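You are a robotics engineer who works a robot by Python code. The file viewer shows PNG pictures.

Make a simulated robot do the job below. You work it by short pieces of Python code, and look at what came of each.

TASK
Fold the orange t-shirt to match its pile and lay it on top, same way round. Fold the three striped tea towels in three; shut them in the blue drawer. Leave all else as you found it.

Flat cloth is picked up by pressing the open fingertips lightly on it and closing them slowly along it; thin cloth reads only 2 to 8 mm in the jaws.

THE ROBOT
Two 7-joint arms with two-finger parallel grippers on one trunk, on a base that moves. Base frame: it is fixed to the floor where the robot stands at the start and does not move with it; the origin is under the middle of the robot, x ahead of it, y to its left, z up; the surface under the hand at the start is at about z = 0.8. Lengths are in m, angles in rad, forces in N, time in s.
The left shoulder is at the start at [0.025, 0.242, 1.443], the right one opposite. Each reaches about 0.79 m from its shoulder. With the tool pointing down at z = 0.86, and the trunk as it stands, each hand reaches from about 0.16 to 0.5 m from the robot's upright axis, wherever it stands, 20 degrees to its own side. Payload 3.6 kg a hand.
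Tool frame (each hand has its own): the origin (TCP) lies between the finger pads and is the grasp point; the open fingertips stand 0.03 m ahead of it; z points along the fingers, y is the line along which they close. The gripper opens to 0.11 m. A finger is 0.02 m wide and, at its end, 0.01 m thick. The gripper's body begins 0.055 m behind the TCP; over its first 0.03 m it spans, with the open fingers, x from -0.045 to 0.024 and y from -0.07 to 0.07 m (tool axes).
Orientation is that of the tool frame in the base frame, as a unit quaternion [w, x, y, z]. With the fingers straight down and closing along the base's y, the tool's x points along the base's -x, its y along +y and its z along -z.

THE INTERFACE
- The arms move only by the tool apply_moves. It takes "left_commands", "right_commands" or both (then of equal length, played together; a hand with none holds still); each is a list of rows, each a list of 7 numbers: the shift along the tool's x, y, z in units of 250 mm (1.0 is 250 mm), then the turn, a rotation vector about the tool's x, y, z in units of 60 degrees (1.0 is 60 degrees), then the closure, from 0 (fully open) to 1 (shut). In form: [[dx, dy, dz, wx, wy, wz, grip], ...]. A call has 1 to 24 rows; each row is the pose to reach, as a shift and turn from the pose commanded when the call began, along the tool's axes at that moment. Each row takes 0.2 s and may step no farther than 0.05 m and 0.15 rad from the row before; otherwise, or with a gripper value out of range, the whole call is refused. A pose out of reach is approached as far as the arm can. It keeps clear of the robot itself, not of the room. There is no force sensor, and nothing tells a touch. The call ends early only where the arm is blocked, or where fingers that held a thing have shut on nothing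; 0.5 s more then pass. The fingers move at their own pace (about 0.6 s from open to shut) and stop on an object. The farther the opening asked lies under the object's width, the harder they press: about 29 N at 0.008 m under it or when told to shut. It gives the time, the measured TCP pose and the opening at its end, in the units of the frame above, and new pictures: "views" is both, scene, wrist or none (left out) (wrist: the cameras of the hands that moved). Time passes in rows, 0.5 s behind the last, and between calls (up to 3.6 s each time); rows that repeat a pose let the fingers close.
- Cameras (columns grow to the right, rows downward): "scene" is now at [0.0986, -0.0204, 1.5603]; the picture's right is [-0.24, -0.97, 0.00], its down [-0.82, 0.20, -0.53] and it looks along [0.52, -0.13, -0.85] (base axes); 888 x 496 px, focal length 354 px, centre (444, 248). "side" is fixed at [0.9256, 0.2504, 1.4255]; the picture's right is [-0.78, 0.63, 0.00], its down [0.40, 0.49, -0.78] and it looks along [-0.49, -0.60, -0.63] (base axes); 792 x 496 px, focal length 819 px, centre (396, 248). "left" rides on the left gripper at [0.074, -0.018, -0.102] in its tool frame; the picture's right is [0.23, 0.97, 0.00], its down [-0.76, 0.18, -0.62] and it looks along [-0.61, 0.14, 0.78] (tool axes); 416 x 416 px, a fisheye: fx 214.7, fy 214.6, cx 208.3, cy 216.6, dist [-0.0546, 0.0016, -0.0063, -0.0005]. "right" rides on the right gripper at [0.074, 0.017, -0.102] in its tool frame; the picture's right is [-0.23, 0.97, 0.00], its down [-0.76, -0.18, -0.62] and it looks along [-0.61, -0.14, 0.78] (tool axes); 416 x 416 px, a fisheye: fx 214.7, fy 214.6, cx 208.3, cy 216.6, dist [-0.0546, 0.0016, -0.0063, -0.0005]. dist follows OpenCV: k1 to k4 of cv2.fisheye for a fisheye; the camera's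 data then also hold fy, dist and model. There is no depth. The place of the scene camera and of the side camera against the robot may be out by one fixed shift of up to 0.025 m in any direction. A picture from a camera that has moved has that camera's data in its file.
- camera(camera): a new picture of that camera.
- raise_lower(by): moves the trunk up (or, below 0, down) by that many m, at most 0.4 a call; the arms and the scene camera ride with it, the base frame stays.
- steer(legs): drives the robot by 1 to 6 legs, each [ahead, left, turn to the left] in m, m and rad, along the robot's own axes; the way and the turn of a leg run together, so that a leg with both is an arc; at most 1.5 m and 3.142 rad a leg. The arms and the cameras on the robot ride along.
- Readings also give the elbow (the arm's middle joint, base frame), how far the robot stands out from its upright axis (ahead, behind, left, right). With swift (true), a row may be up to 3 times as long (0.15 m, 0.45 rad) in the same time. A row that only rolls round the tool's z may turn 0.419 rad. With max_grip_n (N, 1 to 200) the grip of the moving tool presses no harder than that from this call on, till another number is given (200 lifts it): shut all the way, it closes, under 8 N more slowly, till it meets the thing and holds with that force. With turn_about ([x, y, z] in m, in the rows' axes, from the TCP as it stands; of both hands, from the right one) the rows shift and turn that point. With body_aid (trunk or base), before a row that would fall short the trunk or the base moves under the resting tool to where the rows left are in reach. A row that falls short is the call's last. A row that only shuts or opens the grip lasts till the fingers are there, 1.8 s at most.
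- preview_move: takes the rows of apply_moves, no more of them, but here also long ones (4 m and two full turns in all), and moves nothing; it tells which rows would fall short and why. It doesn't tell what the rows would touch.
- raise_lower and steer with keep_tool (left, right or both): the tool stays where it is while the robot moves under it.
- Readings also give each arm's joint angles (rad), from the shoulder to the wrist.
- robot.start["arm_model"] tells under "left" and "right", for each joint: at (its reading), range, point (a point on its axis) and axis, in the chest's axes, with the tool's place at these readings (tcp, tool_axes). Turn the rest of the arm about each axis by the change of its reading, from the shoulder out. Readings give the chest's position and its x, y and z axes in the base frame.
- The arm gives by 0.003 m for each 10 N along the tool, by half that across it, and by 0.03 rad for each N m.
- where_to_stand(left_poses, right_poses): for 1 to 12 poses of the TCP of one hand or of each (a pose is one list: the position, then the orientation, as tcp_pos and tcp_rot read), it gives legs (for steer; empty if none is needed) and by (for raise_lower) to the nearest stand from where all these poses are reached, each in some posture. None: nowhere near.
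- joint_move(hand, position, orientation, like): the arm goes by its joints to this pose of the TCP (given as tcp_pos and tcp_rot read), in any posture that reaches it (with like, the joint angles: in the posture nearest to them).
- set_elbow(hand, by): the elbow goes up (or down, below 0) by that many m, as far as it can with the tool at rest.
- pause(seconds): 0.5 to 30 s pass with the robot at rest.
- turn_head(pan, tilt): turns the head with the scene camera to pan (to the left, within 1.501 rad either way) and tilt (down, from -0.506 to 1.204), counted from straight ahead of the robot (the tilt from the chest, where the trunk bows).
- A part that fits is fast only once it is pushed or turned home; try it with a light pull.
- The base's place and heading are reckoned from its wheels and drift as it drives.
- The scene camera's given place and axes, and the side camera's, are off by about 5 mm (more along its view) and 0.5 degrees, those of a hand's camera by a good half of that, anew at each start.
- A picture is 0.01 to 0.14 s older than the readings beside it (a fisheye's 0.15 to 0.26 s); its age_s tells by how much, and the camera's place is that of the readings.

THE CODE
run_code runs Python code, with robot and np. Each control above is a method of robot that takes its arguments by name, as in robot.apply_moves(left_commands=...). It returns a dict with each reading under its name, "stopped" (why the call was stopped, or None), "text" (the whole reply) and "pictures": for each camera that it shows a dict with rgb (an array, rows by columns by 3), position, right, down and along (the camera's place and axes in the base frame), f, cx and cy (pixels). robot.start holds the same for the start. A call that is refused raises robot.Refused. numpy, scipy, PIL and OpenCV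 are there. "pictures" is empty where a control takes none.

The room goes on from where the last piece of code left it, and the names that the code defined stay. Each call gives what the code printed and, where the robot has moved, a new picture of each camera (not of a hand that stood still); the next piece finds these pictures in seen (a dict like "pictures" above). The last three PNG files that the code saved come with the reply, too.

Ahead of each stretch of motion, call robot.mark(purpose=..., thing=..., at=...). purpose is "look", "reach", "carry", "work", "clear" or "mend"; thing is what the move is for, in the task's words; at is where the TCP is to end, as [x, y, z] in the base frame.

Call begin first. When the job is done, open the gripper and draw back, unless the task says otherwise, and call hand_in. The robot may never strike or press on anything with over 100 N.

Request:
begin()

```text
The code runs in /workdir/runs/start0.
clock: 0.0
left_tcp_pos: [0.4131, 0.0306, 1.0191]
left_tcp_rot: [0.003, 0.0, 1.0, 0.0]
left_grip_width: 0.1099
left_joint angles: [0.421, -0.138, -0.541, 1.389, 0.911, -2.264, 1.389]
left_elbow: [0.1691, 0.184, 1.1711]
right_tcp_pos: [0.3863, -0.4216, 1.0047]
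right_tcp_rot: [0.002, -0.001, 1.0, -0.004]
right_grip_width: 0.1099
right_joint angles: [0.323, 0.033, 0.557, 1.536, 2.175, 2.276, 1.737]
right_elbow: [0.143, -0.268, 1.1539]
trunk travel left (down, up): [-0.556, 0.207]
robot x, y, heading: [-0.003, 0.0023, 0.002]
stands out: [0.46, 0.28, 0.3, 0.49]
chest position: [0.0055, -0.0003, 1.4426]
chest axes: [[0.9999, 0.0, -0.014], [0.0, 1.0, 0.0001], [0.014, -0.0001, 0.9999]]
head pan, tilt: [-0.243, 1.011]
at 0 s; pictures: scene, right, left, side
```

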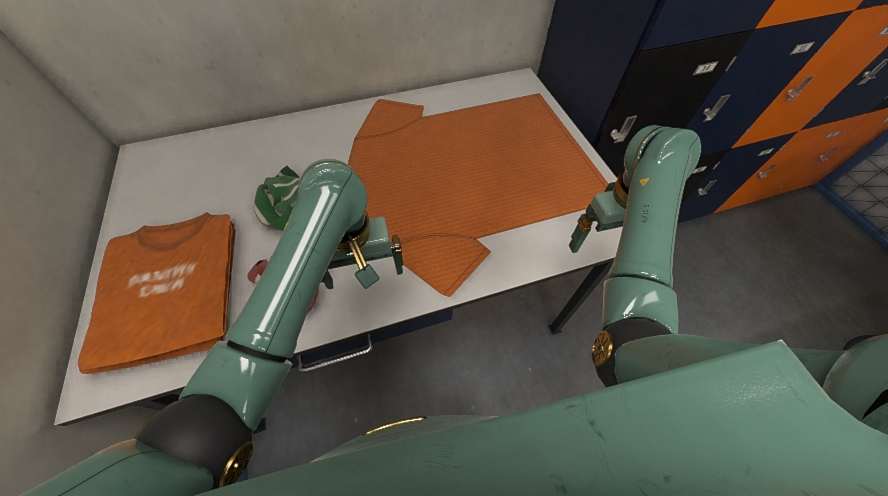

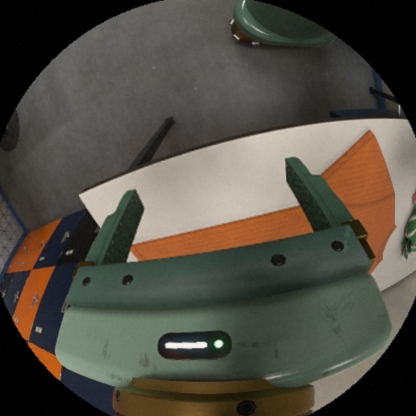

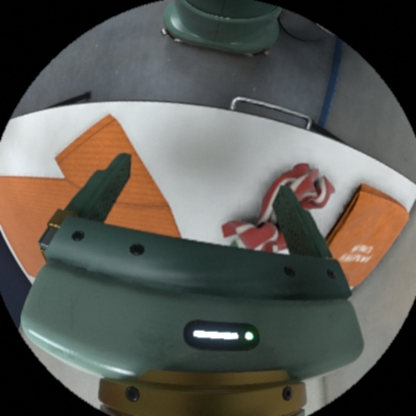

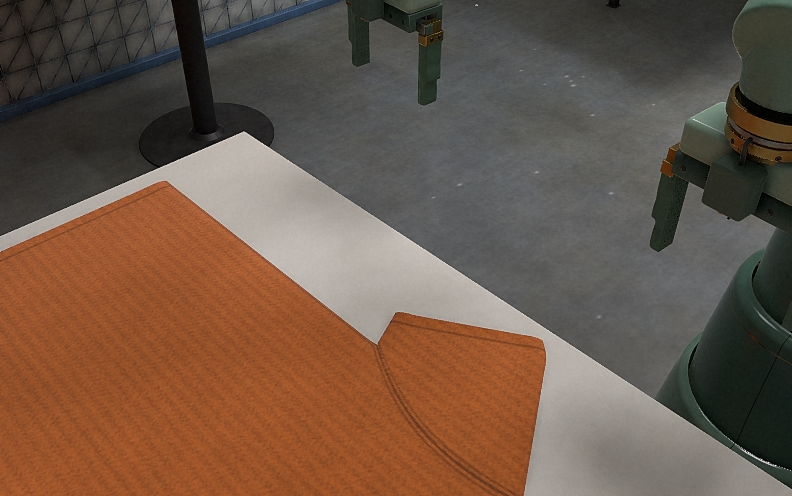

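```python
import numpy as np, cv2, json
from PIL import Image
from scipy.spatial.transform import Rotation as Rot
S=robot.start
print(S.keys())
print({k:v for k,v in S.items() if k not in('pictures','text')})
for k,p in S['pictures'].items():
    print(k,{a:b for a,b in p.items() if a!='rgb'})
def save(p,name,box=None,sc=2):
    im=Image.fromarray(p['rgb'] if isinstance(p,dict) else p)
    if box: im=im.crop(box)
    im=im.resize((int(im.width*sc),int(im.height*sc)),Image.LANCZOS); im.save(name)
save(S['pictures']['scene'],'a.png',(40,50,660,440),2.5)
```

```text
dict_keys(['stopped', 'text', 'clock', 'left_tcp_pos', 'left_tcp_rot', 'left_grip_width', 'left_joint angles', 'left_elbow', 'right_tcp_pos', 'right_tcp_rot', 'right_grip_width', 'right_joint angles', 'right_elbow', 'trunk travel left (down, up)', 'robot x, y, heading', 'stands out', 'chest position', 'chest axes', 'head pan, tilt', 'pictures', 'arm_model'])
{'stopped': None, 'clock': 0.0, 'left_tcp_pos': [0.4131, 0.0306, 1.0191], 'left_tcp_rot': [0.003, 0.0, 1.0, 0.0], 'left_grip_width': 0.1099, 'left_joint angles': [0.421, -0.138, -0.541, 1.389, 0.911, -2.264, 1.389], 'left_elbow': [0.1691, 0.184, 1.1711], 'right_tcp_pos': [0.3863, -0.4216, 1.0047], 'right_tcp_rot': [0.002, -0.001, 1.0, -0.004], 'right_grip_width': 0.1099, 'right_joint angles': [0.323, 0.033, 0.557, 1.536, 2.175, 2.276, 1.737], 'right_elbow': [0.143, -0.268, 1.1539], 'trunk travel left (down, up)': [-0.556, 0.207], 'robot x, y, heading': [-0.003, 0.0023, 0.002], 'stands out': [0.46, 0.28, 0.3, 0.49], 'chest position': [0.0055, -0.0003, 1.4426], 'chest axes': [[0.9999, 0.0, -0.014], [0.0, 1.0, 0.0001], [0.014, -0.0001, 0.9999]], 'head pan, tilt': [-0.243, 1.011], 'arm_model': {'left': {'at': [0.4201, -0.13858, -0.54192, 1.38911, 0.91106, -2.26352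, 1.38998], 'range': [[-1.15192, 2.96706], [-0.40143, 2.56563], [-2.56563, 2.56563], [0.03491, 2.51327], [-2.86234, 2.86234], [-2.86234, 2.86234], [-3.00197, 3.00197]], 'point': [[0.0195, 0.1739, 0.0002], [0.0195, 0.2419, 0.0002], [0.0573, 0.229, -0.0844], [0.1676, 0.1839, -0.2698], [0.2502, 0.134, -0.2753], [0.4096, 0.0307, -0.2274], [0.4107, 0.0307, -0.2824]], 'axis': [[0.0, -1.0, 0.0001], [0.9129, 0.0001, 0.4082], [-0.4043, 0.1383, 0.9041], [-0.5192, -0.8485, -0.1024], [-0.8137, 0.5273, -0.2446], [-0.8614, -0.1567, 0.4831], [-0.0198, -0.0006, 0.9998]], 'slides': [False, False, False, False, False, False, False], 'tcp': [0.4133, 0.0308, -0.4174], 'tool_axes': [[-0.9998, -0.0008, -0.0198], [-0.0008, 1.0, 0.0006], [0.0198, 0.0006, -0.9998]]}, 'right': {'at': [0.32271, 0.03334, 0.55693, 1.53641, 2.17398, 2.27643, 1.73713], 'range': [[-1.15192, 2.96706], [-0.40143, 2.56563], [-2.56563, 2.56563], [0.03491, 2.51327], [-2.86234, 2.86234], [-2.86234, 2.86234], [-3.00197, 3.00197]], 'point': [[0.0195, -0.1735, 0.0003], [0.0195, -0.2415, 0.0003], [0.0492, -0.2447, -0.0884], [0.1418, -0.2674, -0.2871], [0.2249, -0.3166, -0.2916], [0.3835, -0.4202, -0.242], [0.3844, -0.4205, -0.297]], 'axis': [[0.0, -1.0, 0.0001], [-0.9483, 0.0, -0.3174], [0.3173, -0.0335, -0.9477], [-0.5102, -0.8485, -0.1408], [0.8099, -0.529, 0.2534], [0.8622, 0.1413, -0.4865], [0.017, -0.0066, -0.9998]], 'slides': [False, False, False, False, False, False, False], 'tcp': [0.3867, -0.4214, -0.432], 'tool_axes': [[-0.9999, -0.0014, -0.017], [-0.0013, 1.0, -0.0066], [0.017, -0.0066, -0.9998]]}}}
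scene {'position': array([ 0.0986, -0.0204,  1.5603]), 'right': array([-0.2402, -0.9707,  0.    ]), 'down': array([-0.8221,  0.2034, -0.5317]), 'along': array([ 0.5162, -0.1277, -0.8469]), 'f': 354.5, 'cx': 444.0, 'cy': 248.0, 'age_s': 0.123}
right {'position': array([ 0.3128, -0.4038,  1.1078]), 'right': array([ 0.2265,  0.974 , -0.0047]), 'down': array([ 0.7599, -0.1736,  0.6264]), 'along': array([ 0.6093, -0.1455, -0.7794]), 'f': 214.7, 'cx': 208.3, 'cy': 216.6, 'fy': 214.6, 'dist': array([-0.0546,  0.0016, -0.0063, -0.0005]), 'model': 'fisheye', 'age_s': 0.261}
left {'position': array([0.3389, 0.0132, 1.1208]), 'right': array([-2.272e-01,  9.739e-01,  3.000e-04]), 'down': array([0.7579, 0.1767, 0.6279]), 'along': array([ 0.6115,  0.1429, -0.7783]), 'f': 214.7, 'cx': 208.3, 'cy': 216.6, 'fy': 214.6, 'dist': array([-0.0546,  0.0016, -0.0063, -0.0005]), 'model': 'fisheye', 'age_s': 0.166}
side {'position': array([0.9256, 0.2504, 1.4255]), 'right': array([-0.7751,  0.6319,  0.    ]), 'down': array([ 0.3982,  0.4884, -0.7765]), 'along': array([-0.4906, -0.6018, -0.6302]), 'f': 819.3, 'cx': 396.0, 'cy': 248.0, 'age_s': 0.126}
at 0 s; pictures: a.png
```

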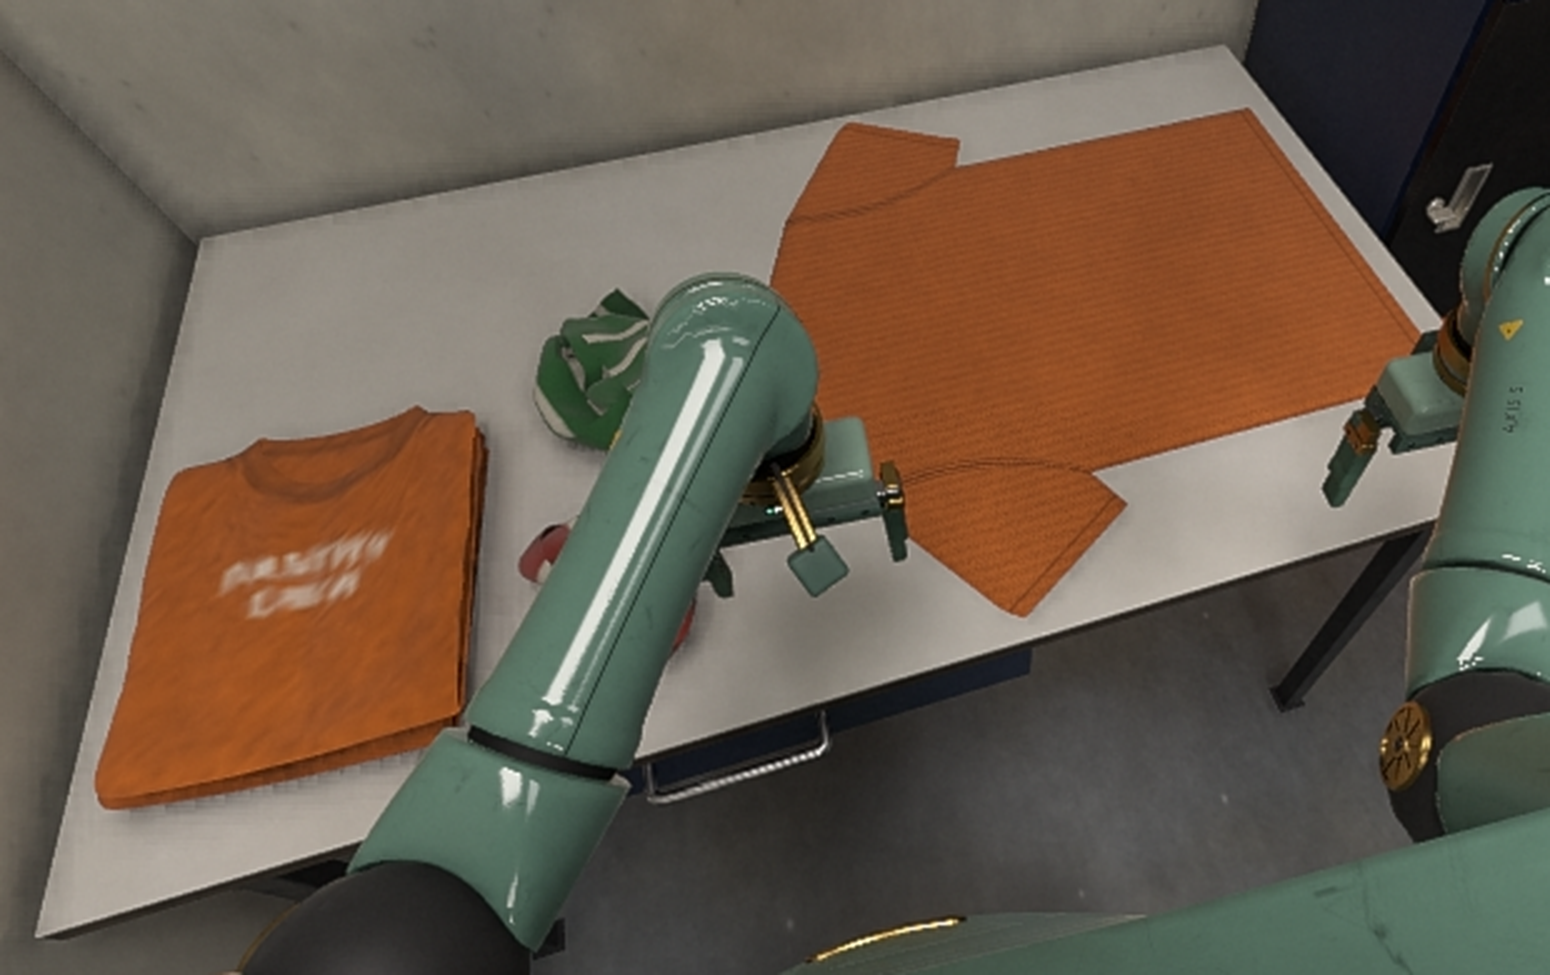

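```python
def proj(p,X):
    X=np.asarray(X,float); d=X-p['position']
    x=d@p['right']; y=d@p['down']; z=d@p['along']
    if p.get('model')=='fisheye':
        r=np.hypot(x,y); th=np.arctan2(r,z); k=p['dist']
        td=th*(1+k[0]*th**2+k[1]*th**4+k[2]*th**6+k[3]*th**8)
        s=td/np.maximum(r,1e-9)
        u=p['cx']+p['f']*x*s; v=p['cy']+p['fy']*y*s
        u=np.where(th>1.3,-1e3,u)
    else:
        zz=np.where(z>1e-3,z,1e-3)
        u=p['cx']+p['f']*x/zz; v=p['cy']+p['f']*y/zz
    return np.stack([u,v],-1)
def ray(p,u,v):
    if p.get('model')=='fisheye':
        a=(u-p['cx'])/p['f']; b=(v-p['cy'])/p['fy']; td=np.hypot(a,b); th=td; k=p['dist']
        for i in range(30): th=td/(1+k[0]*th**2+k[1]*th**4+k[2]*th**6+k[3]*th**8)
        d=np.array([np.sin(th)*a/max(td,1e-9),np.sin(th)*b/max(td,1e-9),np.cos(th)])
    else: d=np.array([(u-p['cx'])/p['f'],(v-p['cy'])/p['f'],1])
    w=d[0]*p['right']+d[1]*p['down']+d[2]*p['along']
    return w/np.linalg.norm(w)
def hit(p,u,v,z=0.8):
    w=ray(p,u,v); t=(z-p['position'][2])/w[2]; return p['position']+t*w
def tri(obs):
    A=np.zeros((3,3)); b=np.zeros(3)
    for p,u,v in obs:
        w=ray(p,u,v); M=np.eye(3)-np.outer(w,w); A+=M; b+=M@p['position']
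    X=np.linalg.solve(A,b)
    return X,[float(np.linalg.norm(np.cross(ray(p,u,v),X-p['position']))) for p,u,v in obs]
def top(p,name=None,xr=(0.2,1.25),yr=(-0.85,0.85),z=0.8,res=0.00125,grid=0.1,marks=()):
    xs=np.arange(xr[1],xr[0],-res); ys=np.arange(yr[1],yr[0],-res)
    X,Y=np.meshgrid(xs,ys,indexing='ij')
    uv=proj(p,np.stack([X,Y,np.full_like(X,z)],-1)).astype(np.float32)
    im=cv2.remap(np.ascontiguousarray(p['rgb']),uv[...,0],uv[...,1],cv2.INTER_CUBIC)
    raw=im.copy()
    if grid:
        ov=im.copy()
        for x in np.arange(np.ceil(xr[0]/grid)*grid,xr[1],grid):
            r=int(round((xr[1]-x)/res)); cv2.line(ov,(0,r),(im.shape[1],r),(0,255,255),1)
        for y in np.arange(np.ceil(yr[0]/grid)*grid,yr[1],grid):
            c=int(round((yr[1]-y)/res)); cv2.line(ov,(c,0),(c,im.shape[0]),(0,255,255),1)
        im=cv2.addWeighted(ov,0.3,im,0.7,0)
        for x in np.arange(np.ceil(xr[0]/grid)*grid,xr[1],grid):
            r=int(round((xr[1]-x)/res)); cv2.putText(im,'%.2f'%x,(2,r-2),0,0.45,(255,255,0),1)
        for y in np.arange(np.ceil(yr[0]/grid)*grid,yr[1],grid):
            c=int(round((yr[1]-y)/res)); cv2.putText(im,'%.2f'%y,(c+2,12),0,0.45,(255,255,0),1)
    for m in marks:
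        cv2.circle(im,(int((yr[1]-m[1])/res),int((xr[1]-m[0])/res)),4,(255,0,255),-1)
    if name: Image.fromarray(im).save(name)
    return raw
P0=S['pictures']
top(P0['scene'],'a.png'); top(P0['side'],'b.png'); top(P0['left'],'c.png')
for n,(a,b) in {'sleeve tip':((447,296),(544,340)),'sleeve2':((490,251),(398,312)),'armpit':((477,238),(377,345))}.items():
    print(n,tri([(P0['scene'],*a),(P0['side'],*b)]),hit(P0['scene'],*a),hit(P0['side'],*b))
```

```text
sleeve tip (array([ 0.42709288, -0.11249918,  0.81588829]), [0.004620460994081622, 0.004620460994081556]) [ 0.43192423 -0.11006948  0.8       ] [ 0.41474916 -0.12696906  0.8       ]
sleeve2 (array([ 0.51816118, -0.2430229 ,  0.81561391]), [0.002363348878776233, 0.0023633488787761147]) [ 0.5255206  -0.24537975  0.8       ] [ 0.50786172 -0.25852934  0.8       ]
armpit (array([ 0.56418872, -0.22268685,  0.81227188]), [0.0011096590780889834, 0.0011096590780889772]) [ 0.57112987 -0.22493672  0.8       ] [ 0.55705539 -0.23347701  0.8       ]
at 0 s; pictures: a.png, b.png, c.png
```

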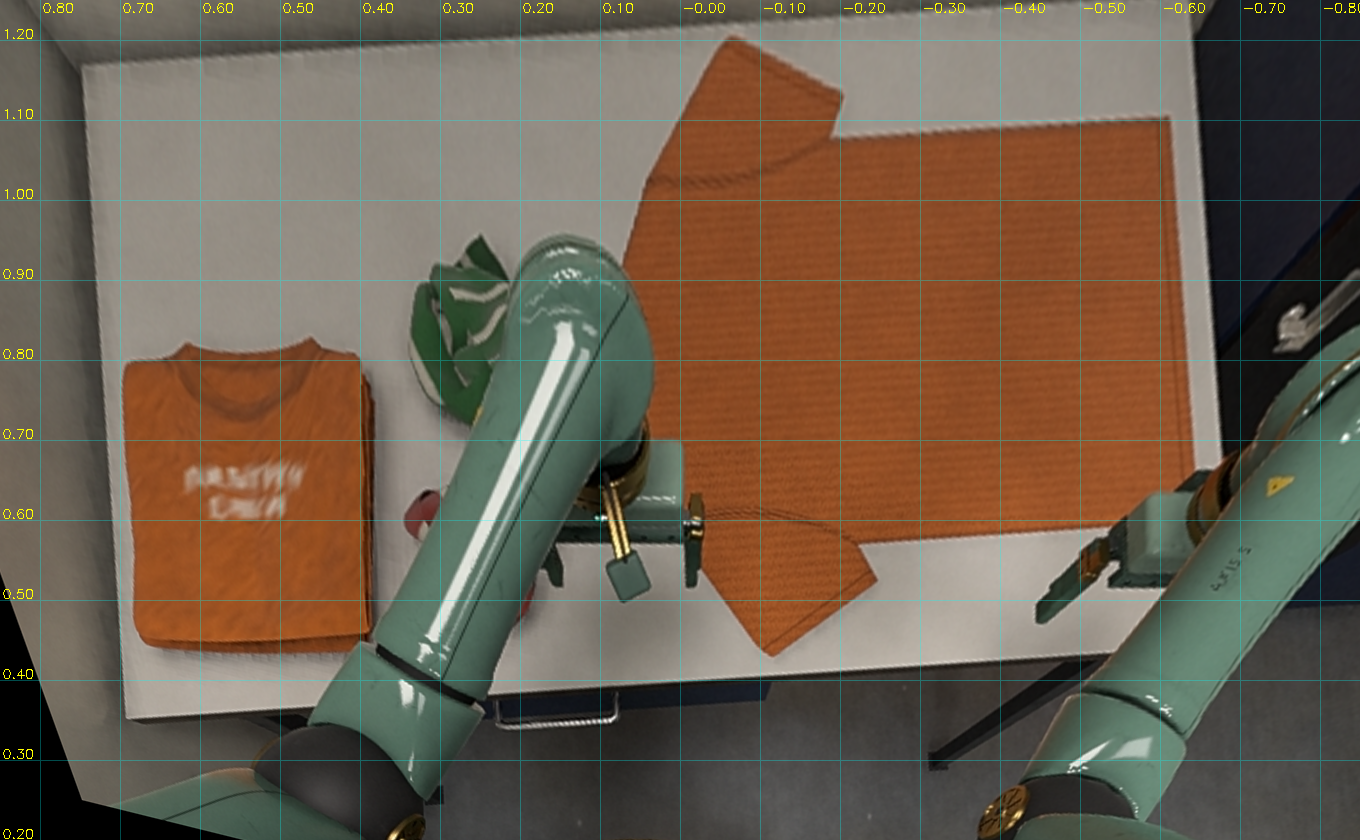

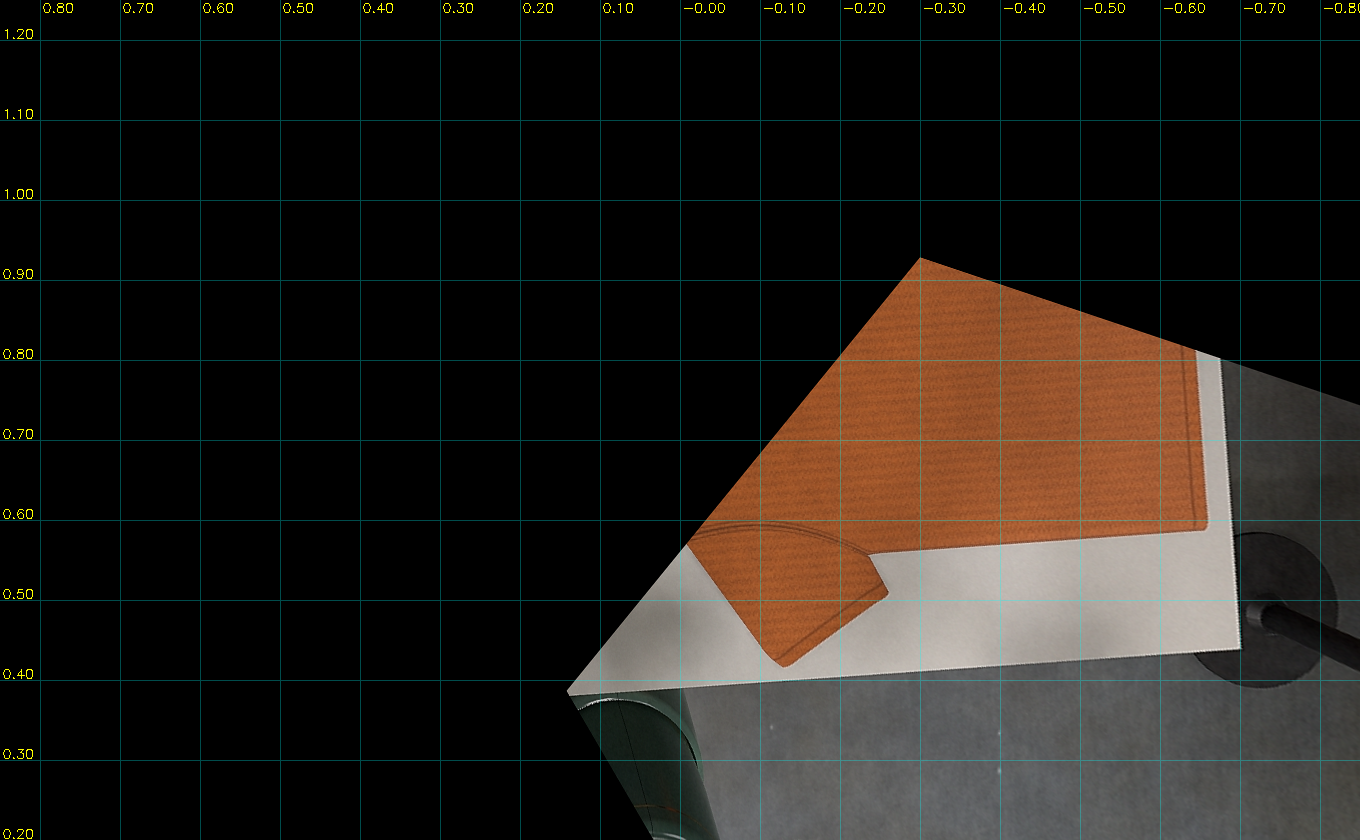

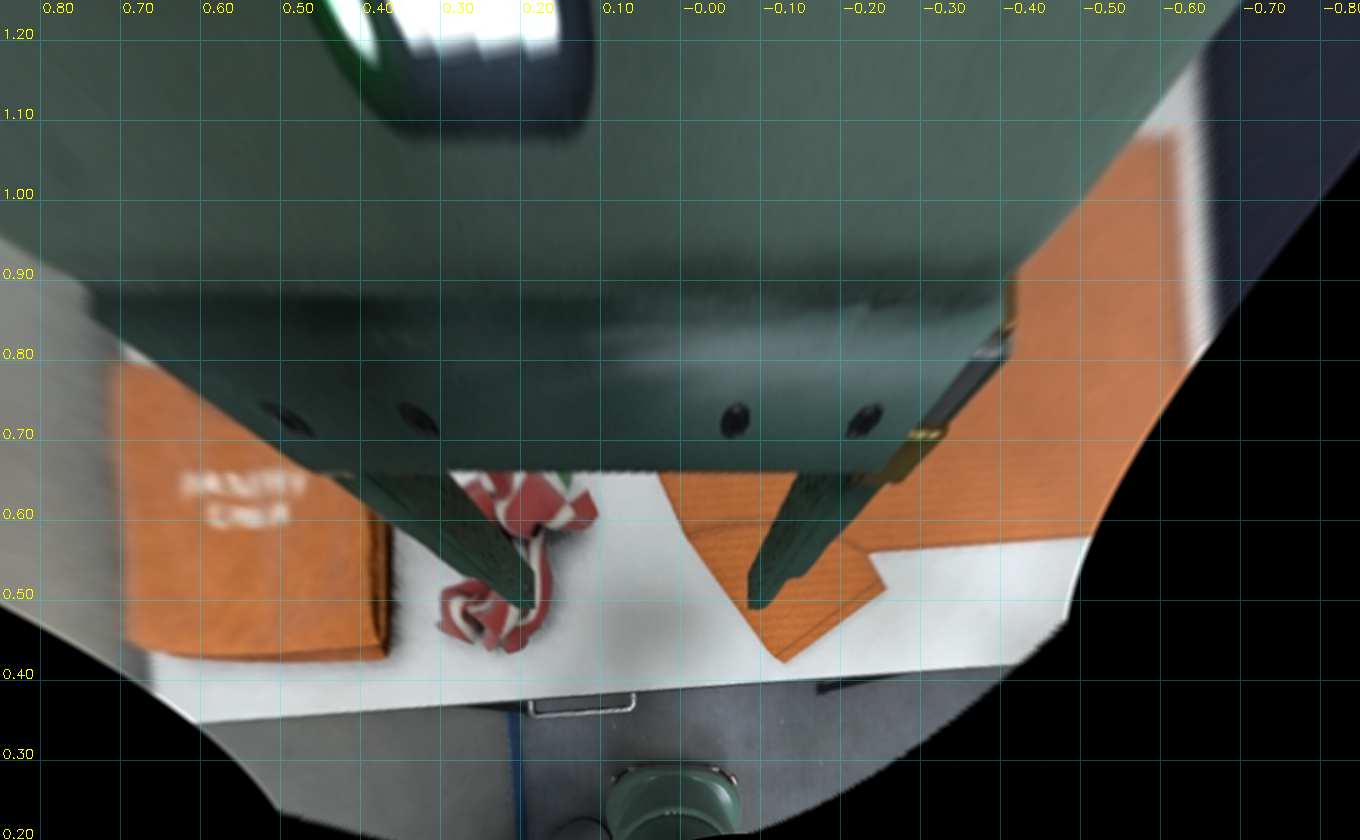

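```python
save(P0['left'],'a.png',None,3); save(P0['right'],'b.png',None,3)
DOWN=[0,0,1,0]
for pos in ([0.5,-0.1,0.83],[0.8,-0.1,0.83],[1.07,-0.1,0.83],[1.15,-0.1,0.83]):
    r=robot.where_to_stand(left_poses=[pos+DOWN])
    print(pos,{k:v for k,v in r.items() if k!='pictures'})
r=robot.preview_move(left_commands=[[-1.2,0,0.7,0,0,0,0]])
print(r)
```

```text
[0.5, -0.1, 0.83] {'stopped': None, 'text': 'legs: []\nby: -0.5', 'legs': [], 'by': -0.5}
[0.8, -0.1, 0.83] {'stopped': None, 'text': 'legs: [[0.3, -0.15, 0.0]]\nby: -0.3', 'legs': [[0.3, -0.15, 0.0]], 'by': -0.3}
[1.07, -0.1, 0.83] {'stopped': None, 'text': 'legs: [[0.3, -0.225, 0.0], [0.0, 0.0, -1.047]]\nby: -0.3', 'legs': [[0.3, -0.225, 0.0], [0.0, 0.0, -1.047]], 'by': -0.3}
[1.15, -0.1, 0.83] {'stopped': None, 'text': 'legs: None\nby: None', 'legs': None, 'by': None}
{'stopped': None, 'text': 'left hand would fall short: row 1 (row 1: the arm is stretched; short by 0.234 m and 0.0 rad; the last pose is in reach with the trunk moved by -0.45 m; with body_aid the robot looks for a place from which the rows are in reach)', 'left hand would fall short': 'row 1 (row 1: the arm is stretched; short by 0.234 m and 0.0 rad; the last pose is in reach with the trunk moved by -0.45 m; with body_aid the robot looks for a place from which the rows are in reach)', 'pictures': {}}
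at 0 s; pictures: scene, side, a.png, b.png
```

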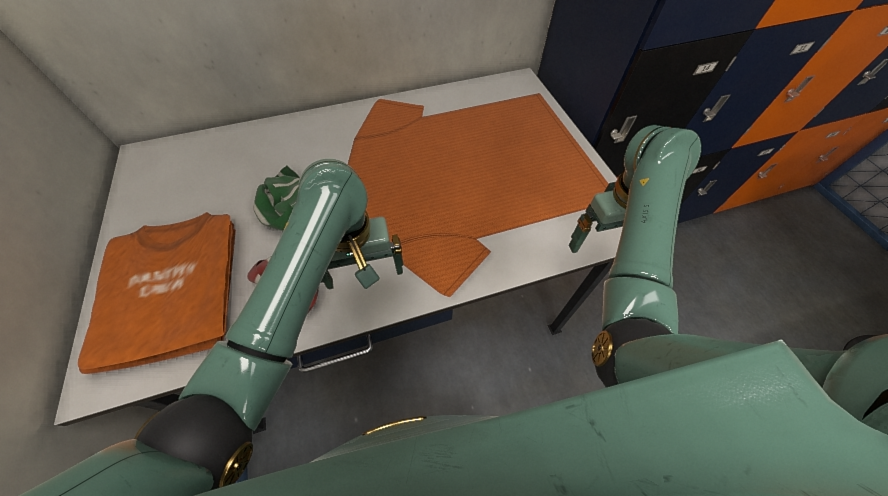

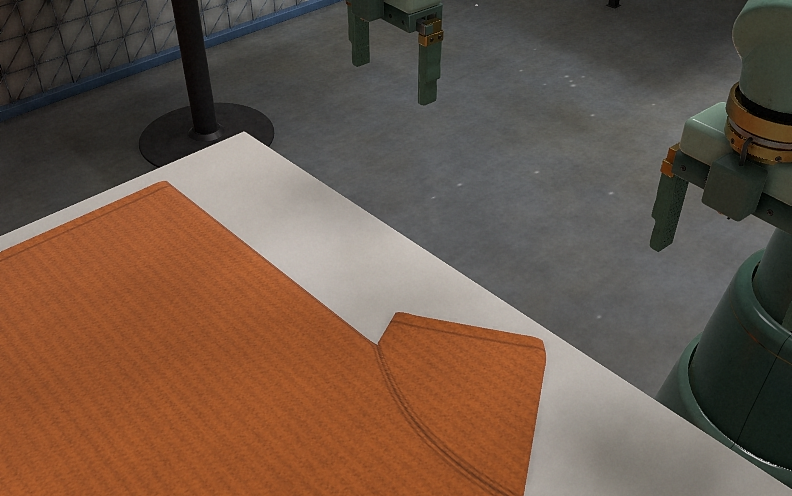

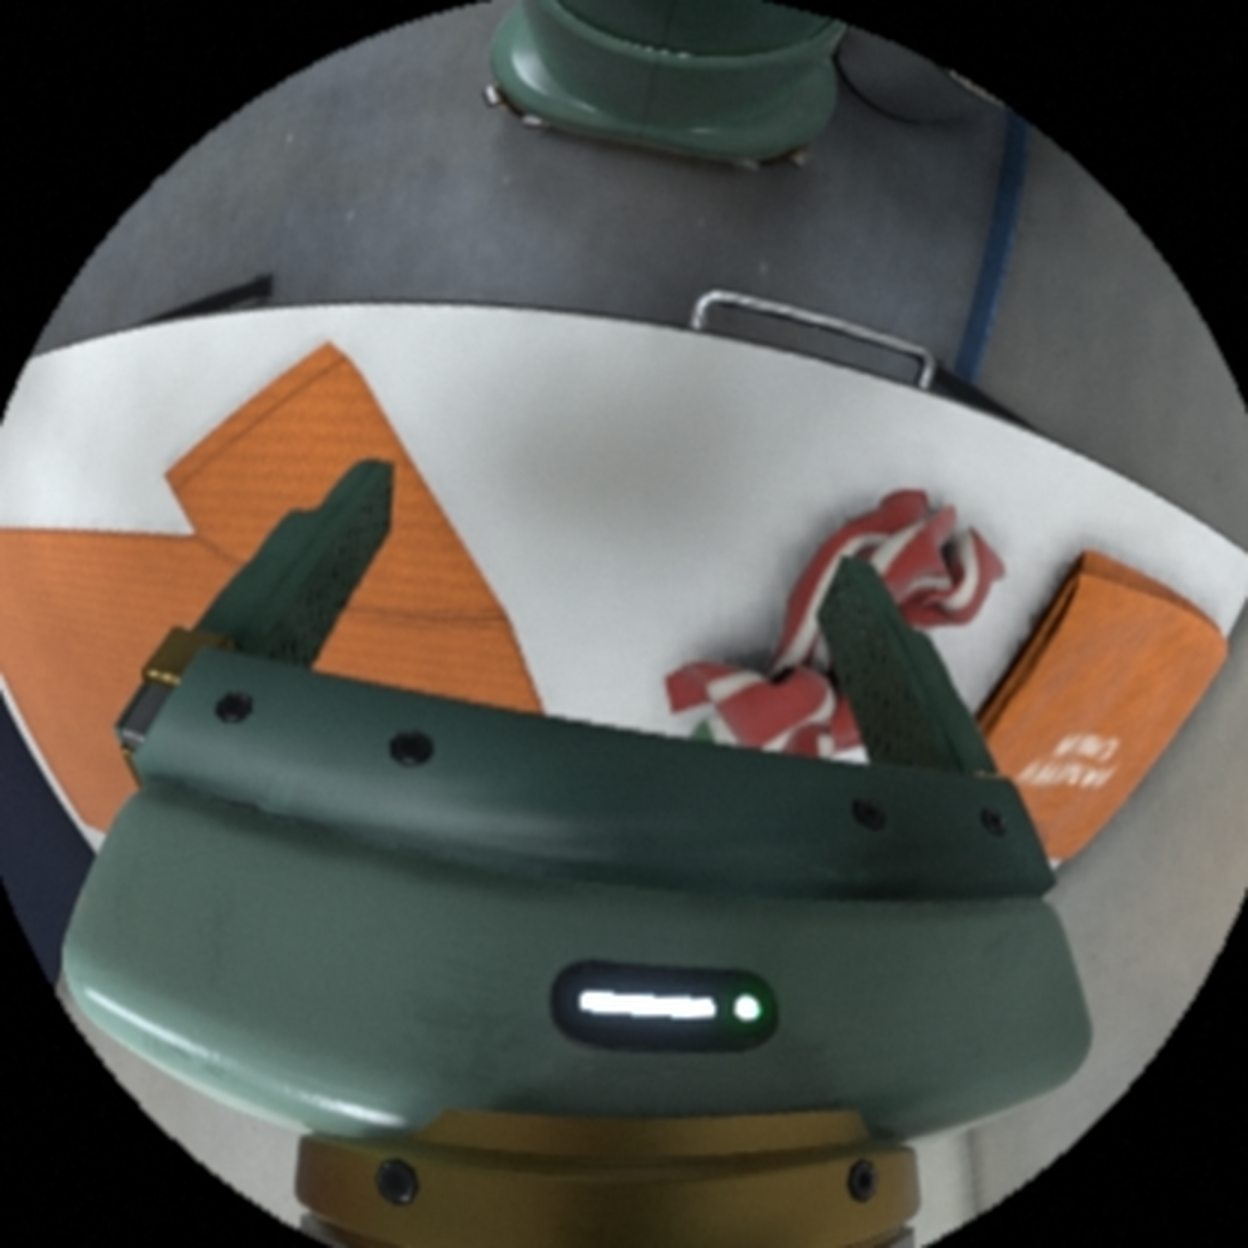

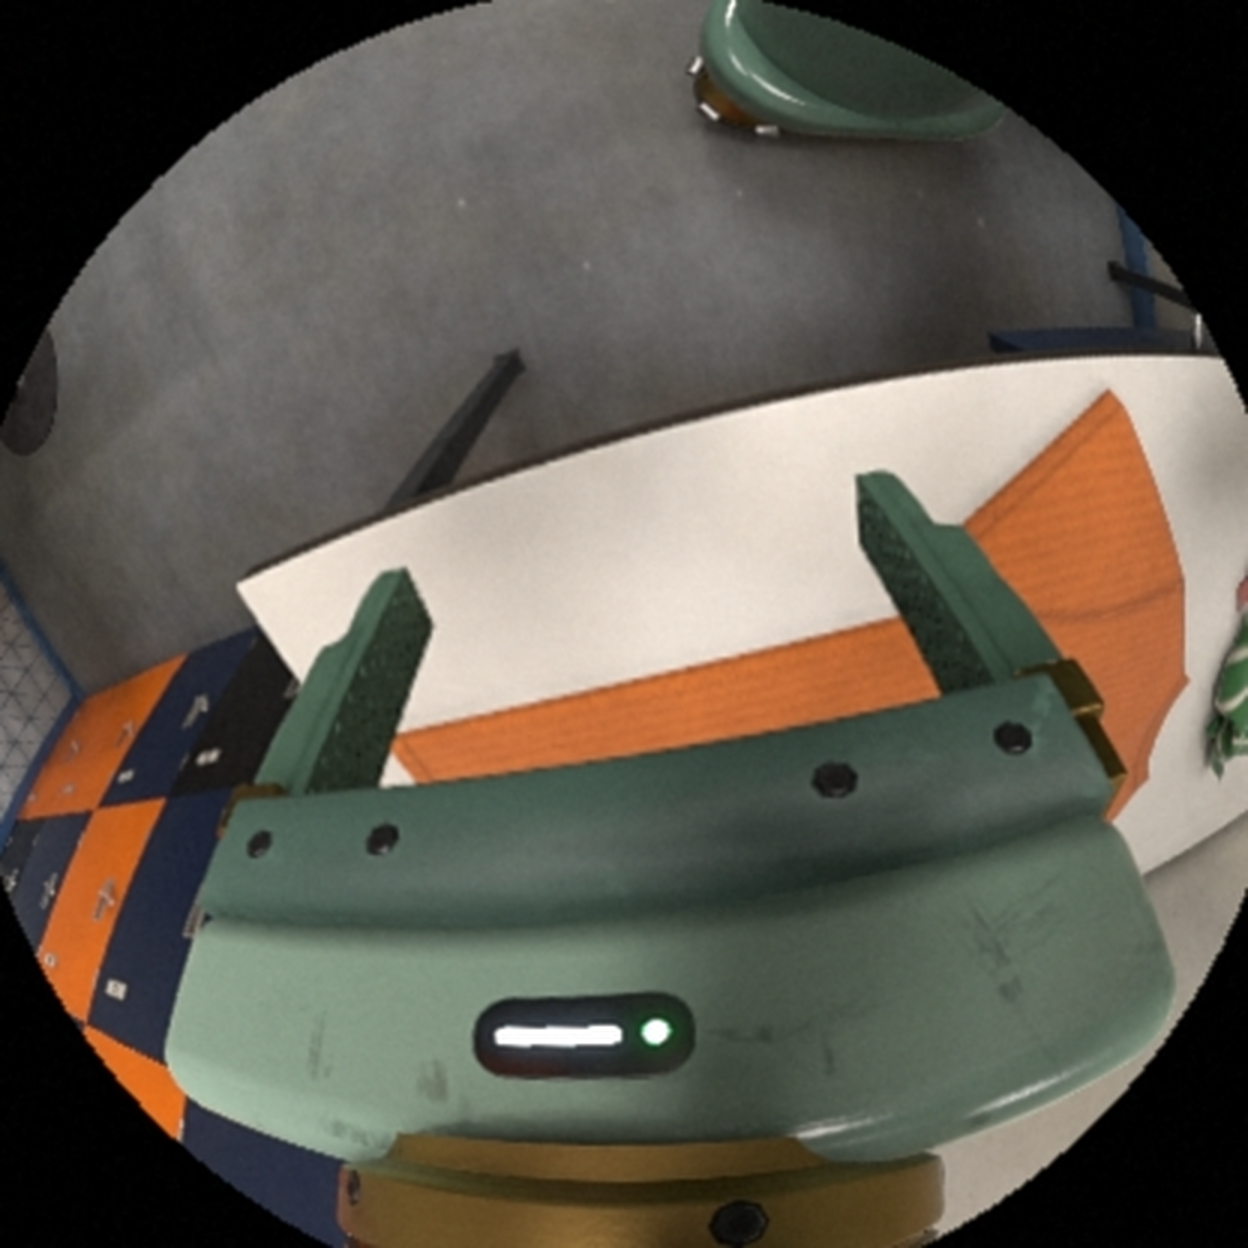

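```python
AM=S['arm_model']
def q2R(q): return Rot.from_quat([q[1],q[2],q[3],q[0]]).as_matrix()
def R2q(R):
    q=Rot.from_matrix(R).as_quat(); return [float(q[3]),float(q[0]),float(q[1]),float(q[2])]
def rotm(ax,a):
    ax=np.asarray(ax,float); ax=ax/np.linalg.norm(ax)
    K=np.array([[0,-ax[2],ax[1]],[ax[2],0,-ax[0]],[-ax[1],ax[0],0]])
    return np.eye(3)+np.sin(a)*K+(1-np.cos(a))*K@K
def fk(h,q,full=False):
    m=AM[h]; R=np.eye(3); t=np.zeros(3); pts=[]; axs=[]
    for i in range(7):
        p=np.array(m['point'][i]); a=np.array(m['axis'][i]); a=a/np.linalg.norm(a)
        pts.append(R@p+t); axs.append(R@a)
        Ri=rotm(a,q[i]-m['at'][i]); t=R@(p-Ri@p)+t; R=R@Ri
    P=R@np.array(m['tcp'])+t; Rt=R@np.array(m['tool_axes']).T
    return (P,Rt,np.array(pts),np.array(axs)) if full else (P,Rt)
for h in('left','right'):
    P,Rt,pts,axs=fk(h,S[h+'_joint angles'],True)
    print(h,P,np.linalg.norm(pts[3]-pts[1]),np.linalg.norm(pts[5]-pts[3]),np.linalg.norm(P-pts[5]))
def RT(yaw=0,tilt=0,tdir=0):
    # fingers down, turned by yaw about z (deg); then fingers leaned by tilt (deg) toward azimuth tdir
    R=rotm([0,0,1],np.radians(yaw))@np.diag([-1.,1,-1])
    a=np.radians(tdir)
    return rotm([np.sin(a),-np.cos(a),0],np.radians(tilt))@R
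print(RT(0,30,0))
def row(P0_,R0,P,R,g):
    return [float(v) for v in np.r_[R0.T@(np.asarray(P)-P0_)/0.25,Rot.from_matrix(R0.T@R).as_rotvec()/(np.pi/3),g]]
p0=np.array(S['left_tcp_pos']); R0=q2R(S['left_tcp_rot'])
for tilt in(0,45):
  for x in np.arange(0.45,1.2,0.05):
    r=robot.preview_move(left_commands=[row(p0,R0,[x,0.24,0.83],RT(0,tilt),0)])
    print(tilt,round(x,2),r['text'][:230])
```

```text
left [ 0.4138277   0.03138503 -0.41716026] 0.31336498048365763 0.28953756236234224 0.19003604920026684
right [ 0.386907   -0.42110317 -0.43207053] 0.3134116465905113 0.2894835756586987 0.19003073435629766
[[-0.8660254  0.         0.5      ]
 [ 0.         1.         0.       ]
 [-0.5        0.        -0.8660254]]
0 0.45 every row is in reach
0 0.5 left hand would fall short: row 1 (row 1: the arm is stretched; short by 0.05 m and 0.0 rad; the last pose is in reach with the trunk moved by -0.15 m; with body_aid the robot looks for a place from which the rows are in reach)
0 0.55 left hand would fall short: row 1 (row 1: the arm is stretched; short by 0.104 m and 0.0 rad; the last pose is in reach with the trunk moved by -0.2 m; with body_aid the robot looks for a place from which the rows are in reach)
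0 0.6 left hand would fall short: row 1 (row 1: the arm is stretched; short by 0.151 m and 0.0 rad; the last pose is in reach with the trunk moved by -0.25 m; with body_aid the robot looks for a place from which the rows are in reach)
0 0.65 left hand would fall short: row 1 (row 1: the arm is stretched; short by 0.196 m and 0.0 rad; the last pose is in reach with the trunk moved by -0.35 m; with body_aid the robot looks for a place from which the rows are in reach)
0 0.7 left hand would fall short: row 1 (row 1: the arm is stretched; short by 0.241 m and 0.0 rad; the last pose is in reach with the trunk moved by -0.45 m; with body_aid the robot looks for a place from which the rows are in reach)
0 0.75 left hand would fall short: row 1 (row 1: the arm is stretched; short by 0.286 m and 0.0 rad; the last pose is in reach with the trunk moved by -0.45 m; with body_aid the robot looks for a place from which the rows are in reach)
0 0.8 left hand would fall short: row 1 (row 1: the arm is stretched; short by 0.33 m and 0.0 rad; no clear posture reaches the last pose from here; it does with the base 0.2 m ahead and 0.0 to the left and the trunk moved by -0.3; with
0 0.85 left hand would fall short: row 1 (row 1: the arm is stretched; short by 0.375 m and 0.0 rad; no clear posture reaches the last pose from here; it does with the base 0.3 m ahead and 0.0 to the left and the trunk moved by -0.3; wit
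0 0.9 left hand would fall short: row 1 (row 1: the arm is stretched; short by 0.421 m and 0.0 rad; no clear posture reaches the last pose from here; it does with the base 0.3 m ahead and 0.0 to the left and the trunk moved by -0.3; wit
0 0.95 left hand would fall short: row 1 (row 1: the arm is stretched; short by 0.467 m and 0.0 rad; no clear posture reaches the last pose from here; it does with the base 0.45 m ahead and 0.0 to the left and the trunk moved by -0.15; w
0 1.0 left hand would fall short: row 1 (row 1: the arm is stretched; short by 0.513 m and 0.0 rad; no clear posture reaches the last pose from here; it does with the base 0.45 m ahead and 0.0 to the left and the trunk moved by -0.3; wi
0 1.05 left hand would fall short: row 1 (row 1: the arm is stretched; short by 0.56 m and 0.0 rad; no clear posture reaches the last pose from here; it does with the base 0.45 m ahead and 0.0 to the left and the trunk moved by -0.3; wit
0 1.1 left hand would fall short: row 1 (row 1: the arm is stretched; short by 0.607 m and 0.0 rad; no clear posture reaches the last pose from here; it does with the base 0.6 m ahead and 0.0 to the left and the trunk moved by -0.15; wi
0 1.15 left hand would fall short: row 1 (row 1: the arm is stretched; short by 0.654 m and 0.0 rad; no clear posture reaches the last pose from here; it does with the base 0.6 m ahead and 0.0 to the left and the trunk moved by -0.3; wit
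45 0.45 every row is in reach
45 0.5 every row is in reach
45 0.55 left hand would fall short: row 1 (row 1: the arm is stretched; short by 0.018 m and 0.052 rad; the last pose is in reach with the trunk moved by -0.1 m; with body_aid the robot looks for a place from which the rows are in reach)
45 0.6 left hand would fall short: row 1 (row 1: the arm is stretched; short by 0.062 m and 0.14 rad; the last pose is in reach with the trunk moved by -0.15 m; with body_aid the robot looks for a place from which the rows are in reach)
45 0.65 left hand would fall short: row 1 (row 1: the arm is stretched; short by 0.112 m and 0.227 rad; the last pose is in reach with the trunk moved by -0.2 m; with body_aid the robot looks for a place from which the rows are in reach)
45 0.7 left hand would fall short: row 1 (row 1: the arm is stretched; short by 0.164 m and 0.314 rad; the last pose is in reach with the trunk moved by -0.25 m; with body_aid the robot looks for a place from which the rows are in reach)
45 0.75 left hand would fall short: row 1 (row 1: the arm is stretched; short by 0.217 m and 0.384 rad; the last pose is in reach with the trunk moved by -0.3 m; with body_aid the robot looks for a place from which the rows are in reach)
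45 0.8 left hand would fall short: row 1 (row 1: the arm is stretched; short by 0.269 m and 0.436 rad; the last pose is in reach with the trunk moved by -0.4 m; with body_aid the robot looks for a place from which the rows are in reach)
45 0.85 left hand would fall short: row 1 (row 1: the arm is stretched; short by 0.32 m and 0.471 rad; the last pose is in reach with the trunk moved by -0.5 m; with body_aid the robot looks for a place from which the rows are in reach)
45 0.9 left hand would fall short: row 1 (row 1: the arm is stretched; short by 0.373 m and 0.506 rad; the last pose is in reach with the trunk moved by -0.5 m; with body_aid the robot looks for a place from which the rows are in reach)
45 0.95 left hand would fall short: row 1 (row 1: the arm is stretched; short by 0.423 m and 0.541 rad; no clear posture reaches the last pose from here; it does with the base 0.2 m ahead and 0.0 to the left and the trunk moved by -0.3; w
45 1.0 left hand would fall short: row 1 (row 1: the arm is stretched; short by 0.474 m and 0.576 rad; no clear posture reaches the last pose from here; it does with the base 0.3 m ahead and 0.0 to the left and the trunk moved by -0.3; w
45 1.05 left hand would fall short: row 1 (row 1: the arm is stretched; short by 0.524 m and 0.576 rad; no clear posture reaches the last pose from here; it does with the base 0.3 m ahead and 0.0 to the left and the trunk moved by -0.3; w
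45 1.1 left hand would fall short: row 1 (row 1: the arm is stretched; short by 0.574 m and 0.611 rad; no clear posture reaches the last pose from here; it does with the base 0.45 m ahead and 0.0 to the left and the trunk moved by -0.3; 
45 1.15 left hand would fall short: row 1 (row 1: the arm is stretched; short by 0.624 m and 0.611 rad; no clear posture reaches the last pose from here; it does with the base 0.45 m ahead and 0.0 to the left and the trunk moved by -0.3;
at 0 s; pictures: scene, side
```

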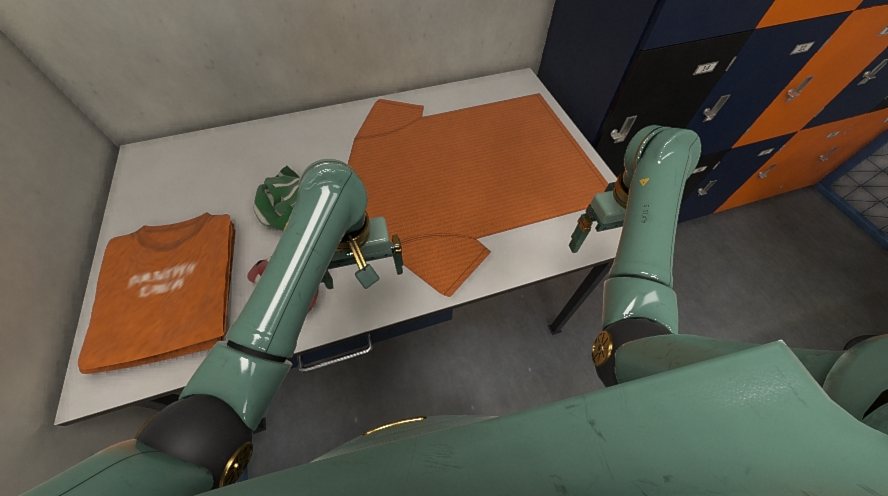

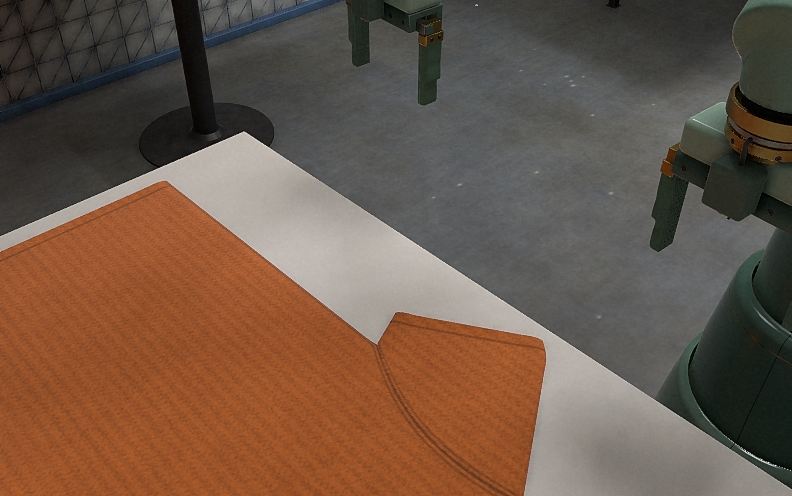

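```python
L0,Rr0=P0['left'],P0['right']
def u3(a,b): return ((a+0.5)/3-0.5,(b+0.5)/3-0.5)
pts={'tip':(u3(330,342),u3(1108,390),(447,296),(544,340)),'sl2':(u3(164,474),None,(490,251),(398,312)),'shoulder':(u3(508,612),u3(1184,578),None,None),'hemcorner':(None,u3(390,738),None,(167,181)),'tablecorner':(None,u3(237,585),None,(244,131))}
for n,(a,b,c,d) in pts.items():
    print(n)
    if a and b: print('  hands',tri([(L0,*a),(Rr0,*b)]))
    for nm,p,u in(('L',L0,a),('R',Rr0,b),('sc',P0['scene'],c),('sd',P0['side'],d)):
        if u: print('  ',nm,hit(p,*u).round(4))
# column radius
sd=P0['side']
for u,v in((705,335),(690,360),(660,400),(735,268),(760,255),(775,232)):
    w=ray(sd,u,v); c=sd['position']; t=-(c[:2]@w[:2])/(w[:2]@w[:2]); X=c+t*w; print((u,v),X.round(3),np.hypot(*X[:2]).round(3))
# base
for z in(0.05,0.15,0.25):
    print(z,hit(L0,*u3(530,120),z),hit(L0,*u3(760,165),z),hit(Rr0,*u3(720,115),z),hit(Rr0,*u3(900,135),z))
print('handle',tri([(L0,*u3(715,295)),(P0['scene'],370,349)]),tri([(L0,*u3(928,357)),(P0['scene'],301,369)]))
print('leg',hit(P0['scene'],554,333,0),hit(Rr0,*u3(512,358),0))
```

```text
tip
  hands (array([ 0.42227675, -0.12991038,  0.79745372]), [0.00019866129276456426, 0.00019866129276454222])
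   L [ 0.4214 -0.1287  0.8   ]
   R [ 0.4216 -0.1321  0.8   ]
   sc [ 0.4319 -0.1101  0.8   ]
   sd [ 0.4147 -0.127   0.8   ]
sl2
   L [ 0.5143 -0.2577  0.8   ]
   sc [ 0.5255 -0.2454  0.8   ]
   sd [ 0.5079 -0.2585  0.8   ]
shoulder
  hands (array([ 0.57986609, -0.0061694 ,  0.79866826]), [0.0011453773311903886, 0.0011453773311904947])
   L [ 0.5775 -0.006   0.8   ]
   R [ 0.5802 -0.0071  0.8   ]
hemcorner
   R [ 0.5952 -0.6502  0.8   ]
   sd [ 0.5873 -0.6529  0.8   ]
tablecorner
   R [ 0.4415 -0.6997  0.8   ]
   sd [ 0.4394 -0.6997  0.8   ]
(705, 335) [ 0.05  -0.118  0.583] 0.128
(690, 360) [ 0.054 -0.126  0.527] 0.137
(660, 400) [ 0.067 -0.146  0.428] 0.16
(735, 268) [ 0.045 -0.11   0.713] 0.119
(760, 255) [ 0.034 -0.089  0.743] 0.096
(775, 232) [ 0.031 -0.083  0.783] 0.088
0.05 [ 0.17294184 -0.17959649  0.05      ] [0.16925875 0.19190629 0.05      ] [ 0.13553026 -0.2182702   0.05      ] [0.18085743 0.08392258 0.05      ]
0.15 [ 0.18844036 -0.16159159  0.15      ] [0.18510123 0.17521725 0.15      ] [ 0.1522886  -0.23580941  0.15      ] [0.19333073 0.03781532 0.15      ]
0.25 [ 0.20393889 -0.14358669  0.25      ] [0.2009437 0.1585282 0.25     ] [ 0.16904695 -0.25334862  0.25      ] [ 0.20580403 -0.00829194  0.25      ]
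handle (array([0.36972704, 0.0807455 , 0.74178563]), [0.007764269238168037, 0.007764269238168]) (array([0.36914651, 0.24895108, 0.69851002]), [0.011666838108795876, 0.011666838108795726])
leg [ 0.49019845 -0.62911411  0.        ] [ 0.49831878 -0.65568526  0.        ]
at 0 s; pictures: none, as the robot has not moved
```

```python
import datetime
sc=P0['scene']
for n,uv in {'locker floor1':(713,212),'locker floor2':(816,185),'locker3':(680,221),'leftleg':(262,428)}.items(): print(n,hit(sc,*uv,0).round(3))
print('pole',hit(sd,205,135,0).round(3),'thing',hit(L0,*u3(920,70),0).round(3),hit(L0,*u3(920,122),0).round(3),'wall',hit(L0,*u3(990,250),0).round(3))
# pile corners
for n,(a,b) in {'near right top':(u3(1085,572),(40+459/2.5,50+710/2.5)),'print':(u3(1086,747),(40+302/2.5,50+598/2.5)),'near left':(u3(1226,645),(40+100/2.5,50+800/2.5))}.items():
    s2=dict(sc); s2['position']=sc['position']+np.array([-0.01,-0.017,0])
    print(n,tri([(L0,*a),(s2,*b)]))
for uv in((459,710),(100,800),(175,475),(472,412),(263,440),(416,407)):
    print(uv,hit(s2,40+uv[0]/2.5,50+uv[1]/2.5,0.83).round(3))
save(sc,'a.png',(60,190,260,390),5)
```

```text
locker floor1 [ 0.92  -1.762  0.   ]
locker floor2 [ 0.949 -2.473  0.   ]
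locker3 [ 0.909 -1.548  0.   ]
leftleg [0.409 0.642 0.   ]
pole [-0.069 -1.975  0.   ] thing [-0.198  0.428  0.   ] [-0.067  0.452  0.   ] wall [0.128 0.663 0.   ]
near right top (array([0.43966265, 0.35998636, 0.81956348]), [0.002527777373990693, 0.002527777373990907])
print (array([0.59480932, 0.51585641, 0.81188185]), [0.0014387854768251654, 0.0014387854768249744])
near left (array([0.43697099, 0.64281008, 0.81481928]), [0.000901711079473577, 0.0009017110794734761])
(459, 710) [0.437 0.356 0.83 ]
(100, 800) [0.429 0.628 0.83 ]
(175, 475) [0.754 0.647 0.83 ]
(472, 412) [0.766 0.368 0.83 ]
(263, 440) [0.779 0.571 0.83 ]
(416, 407) [0.786 0.425 0.83 ]
at 0 s; pictures: a.png
```

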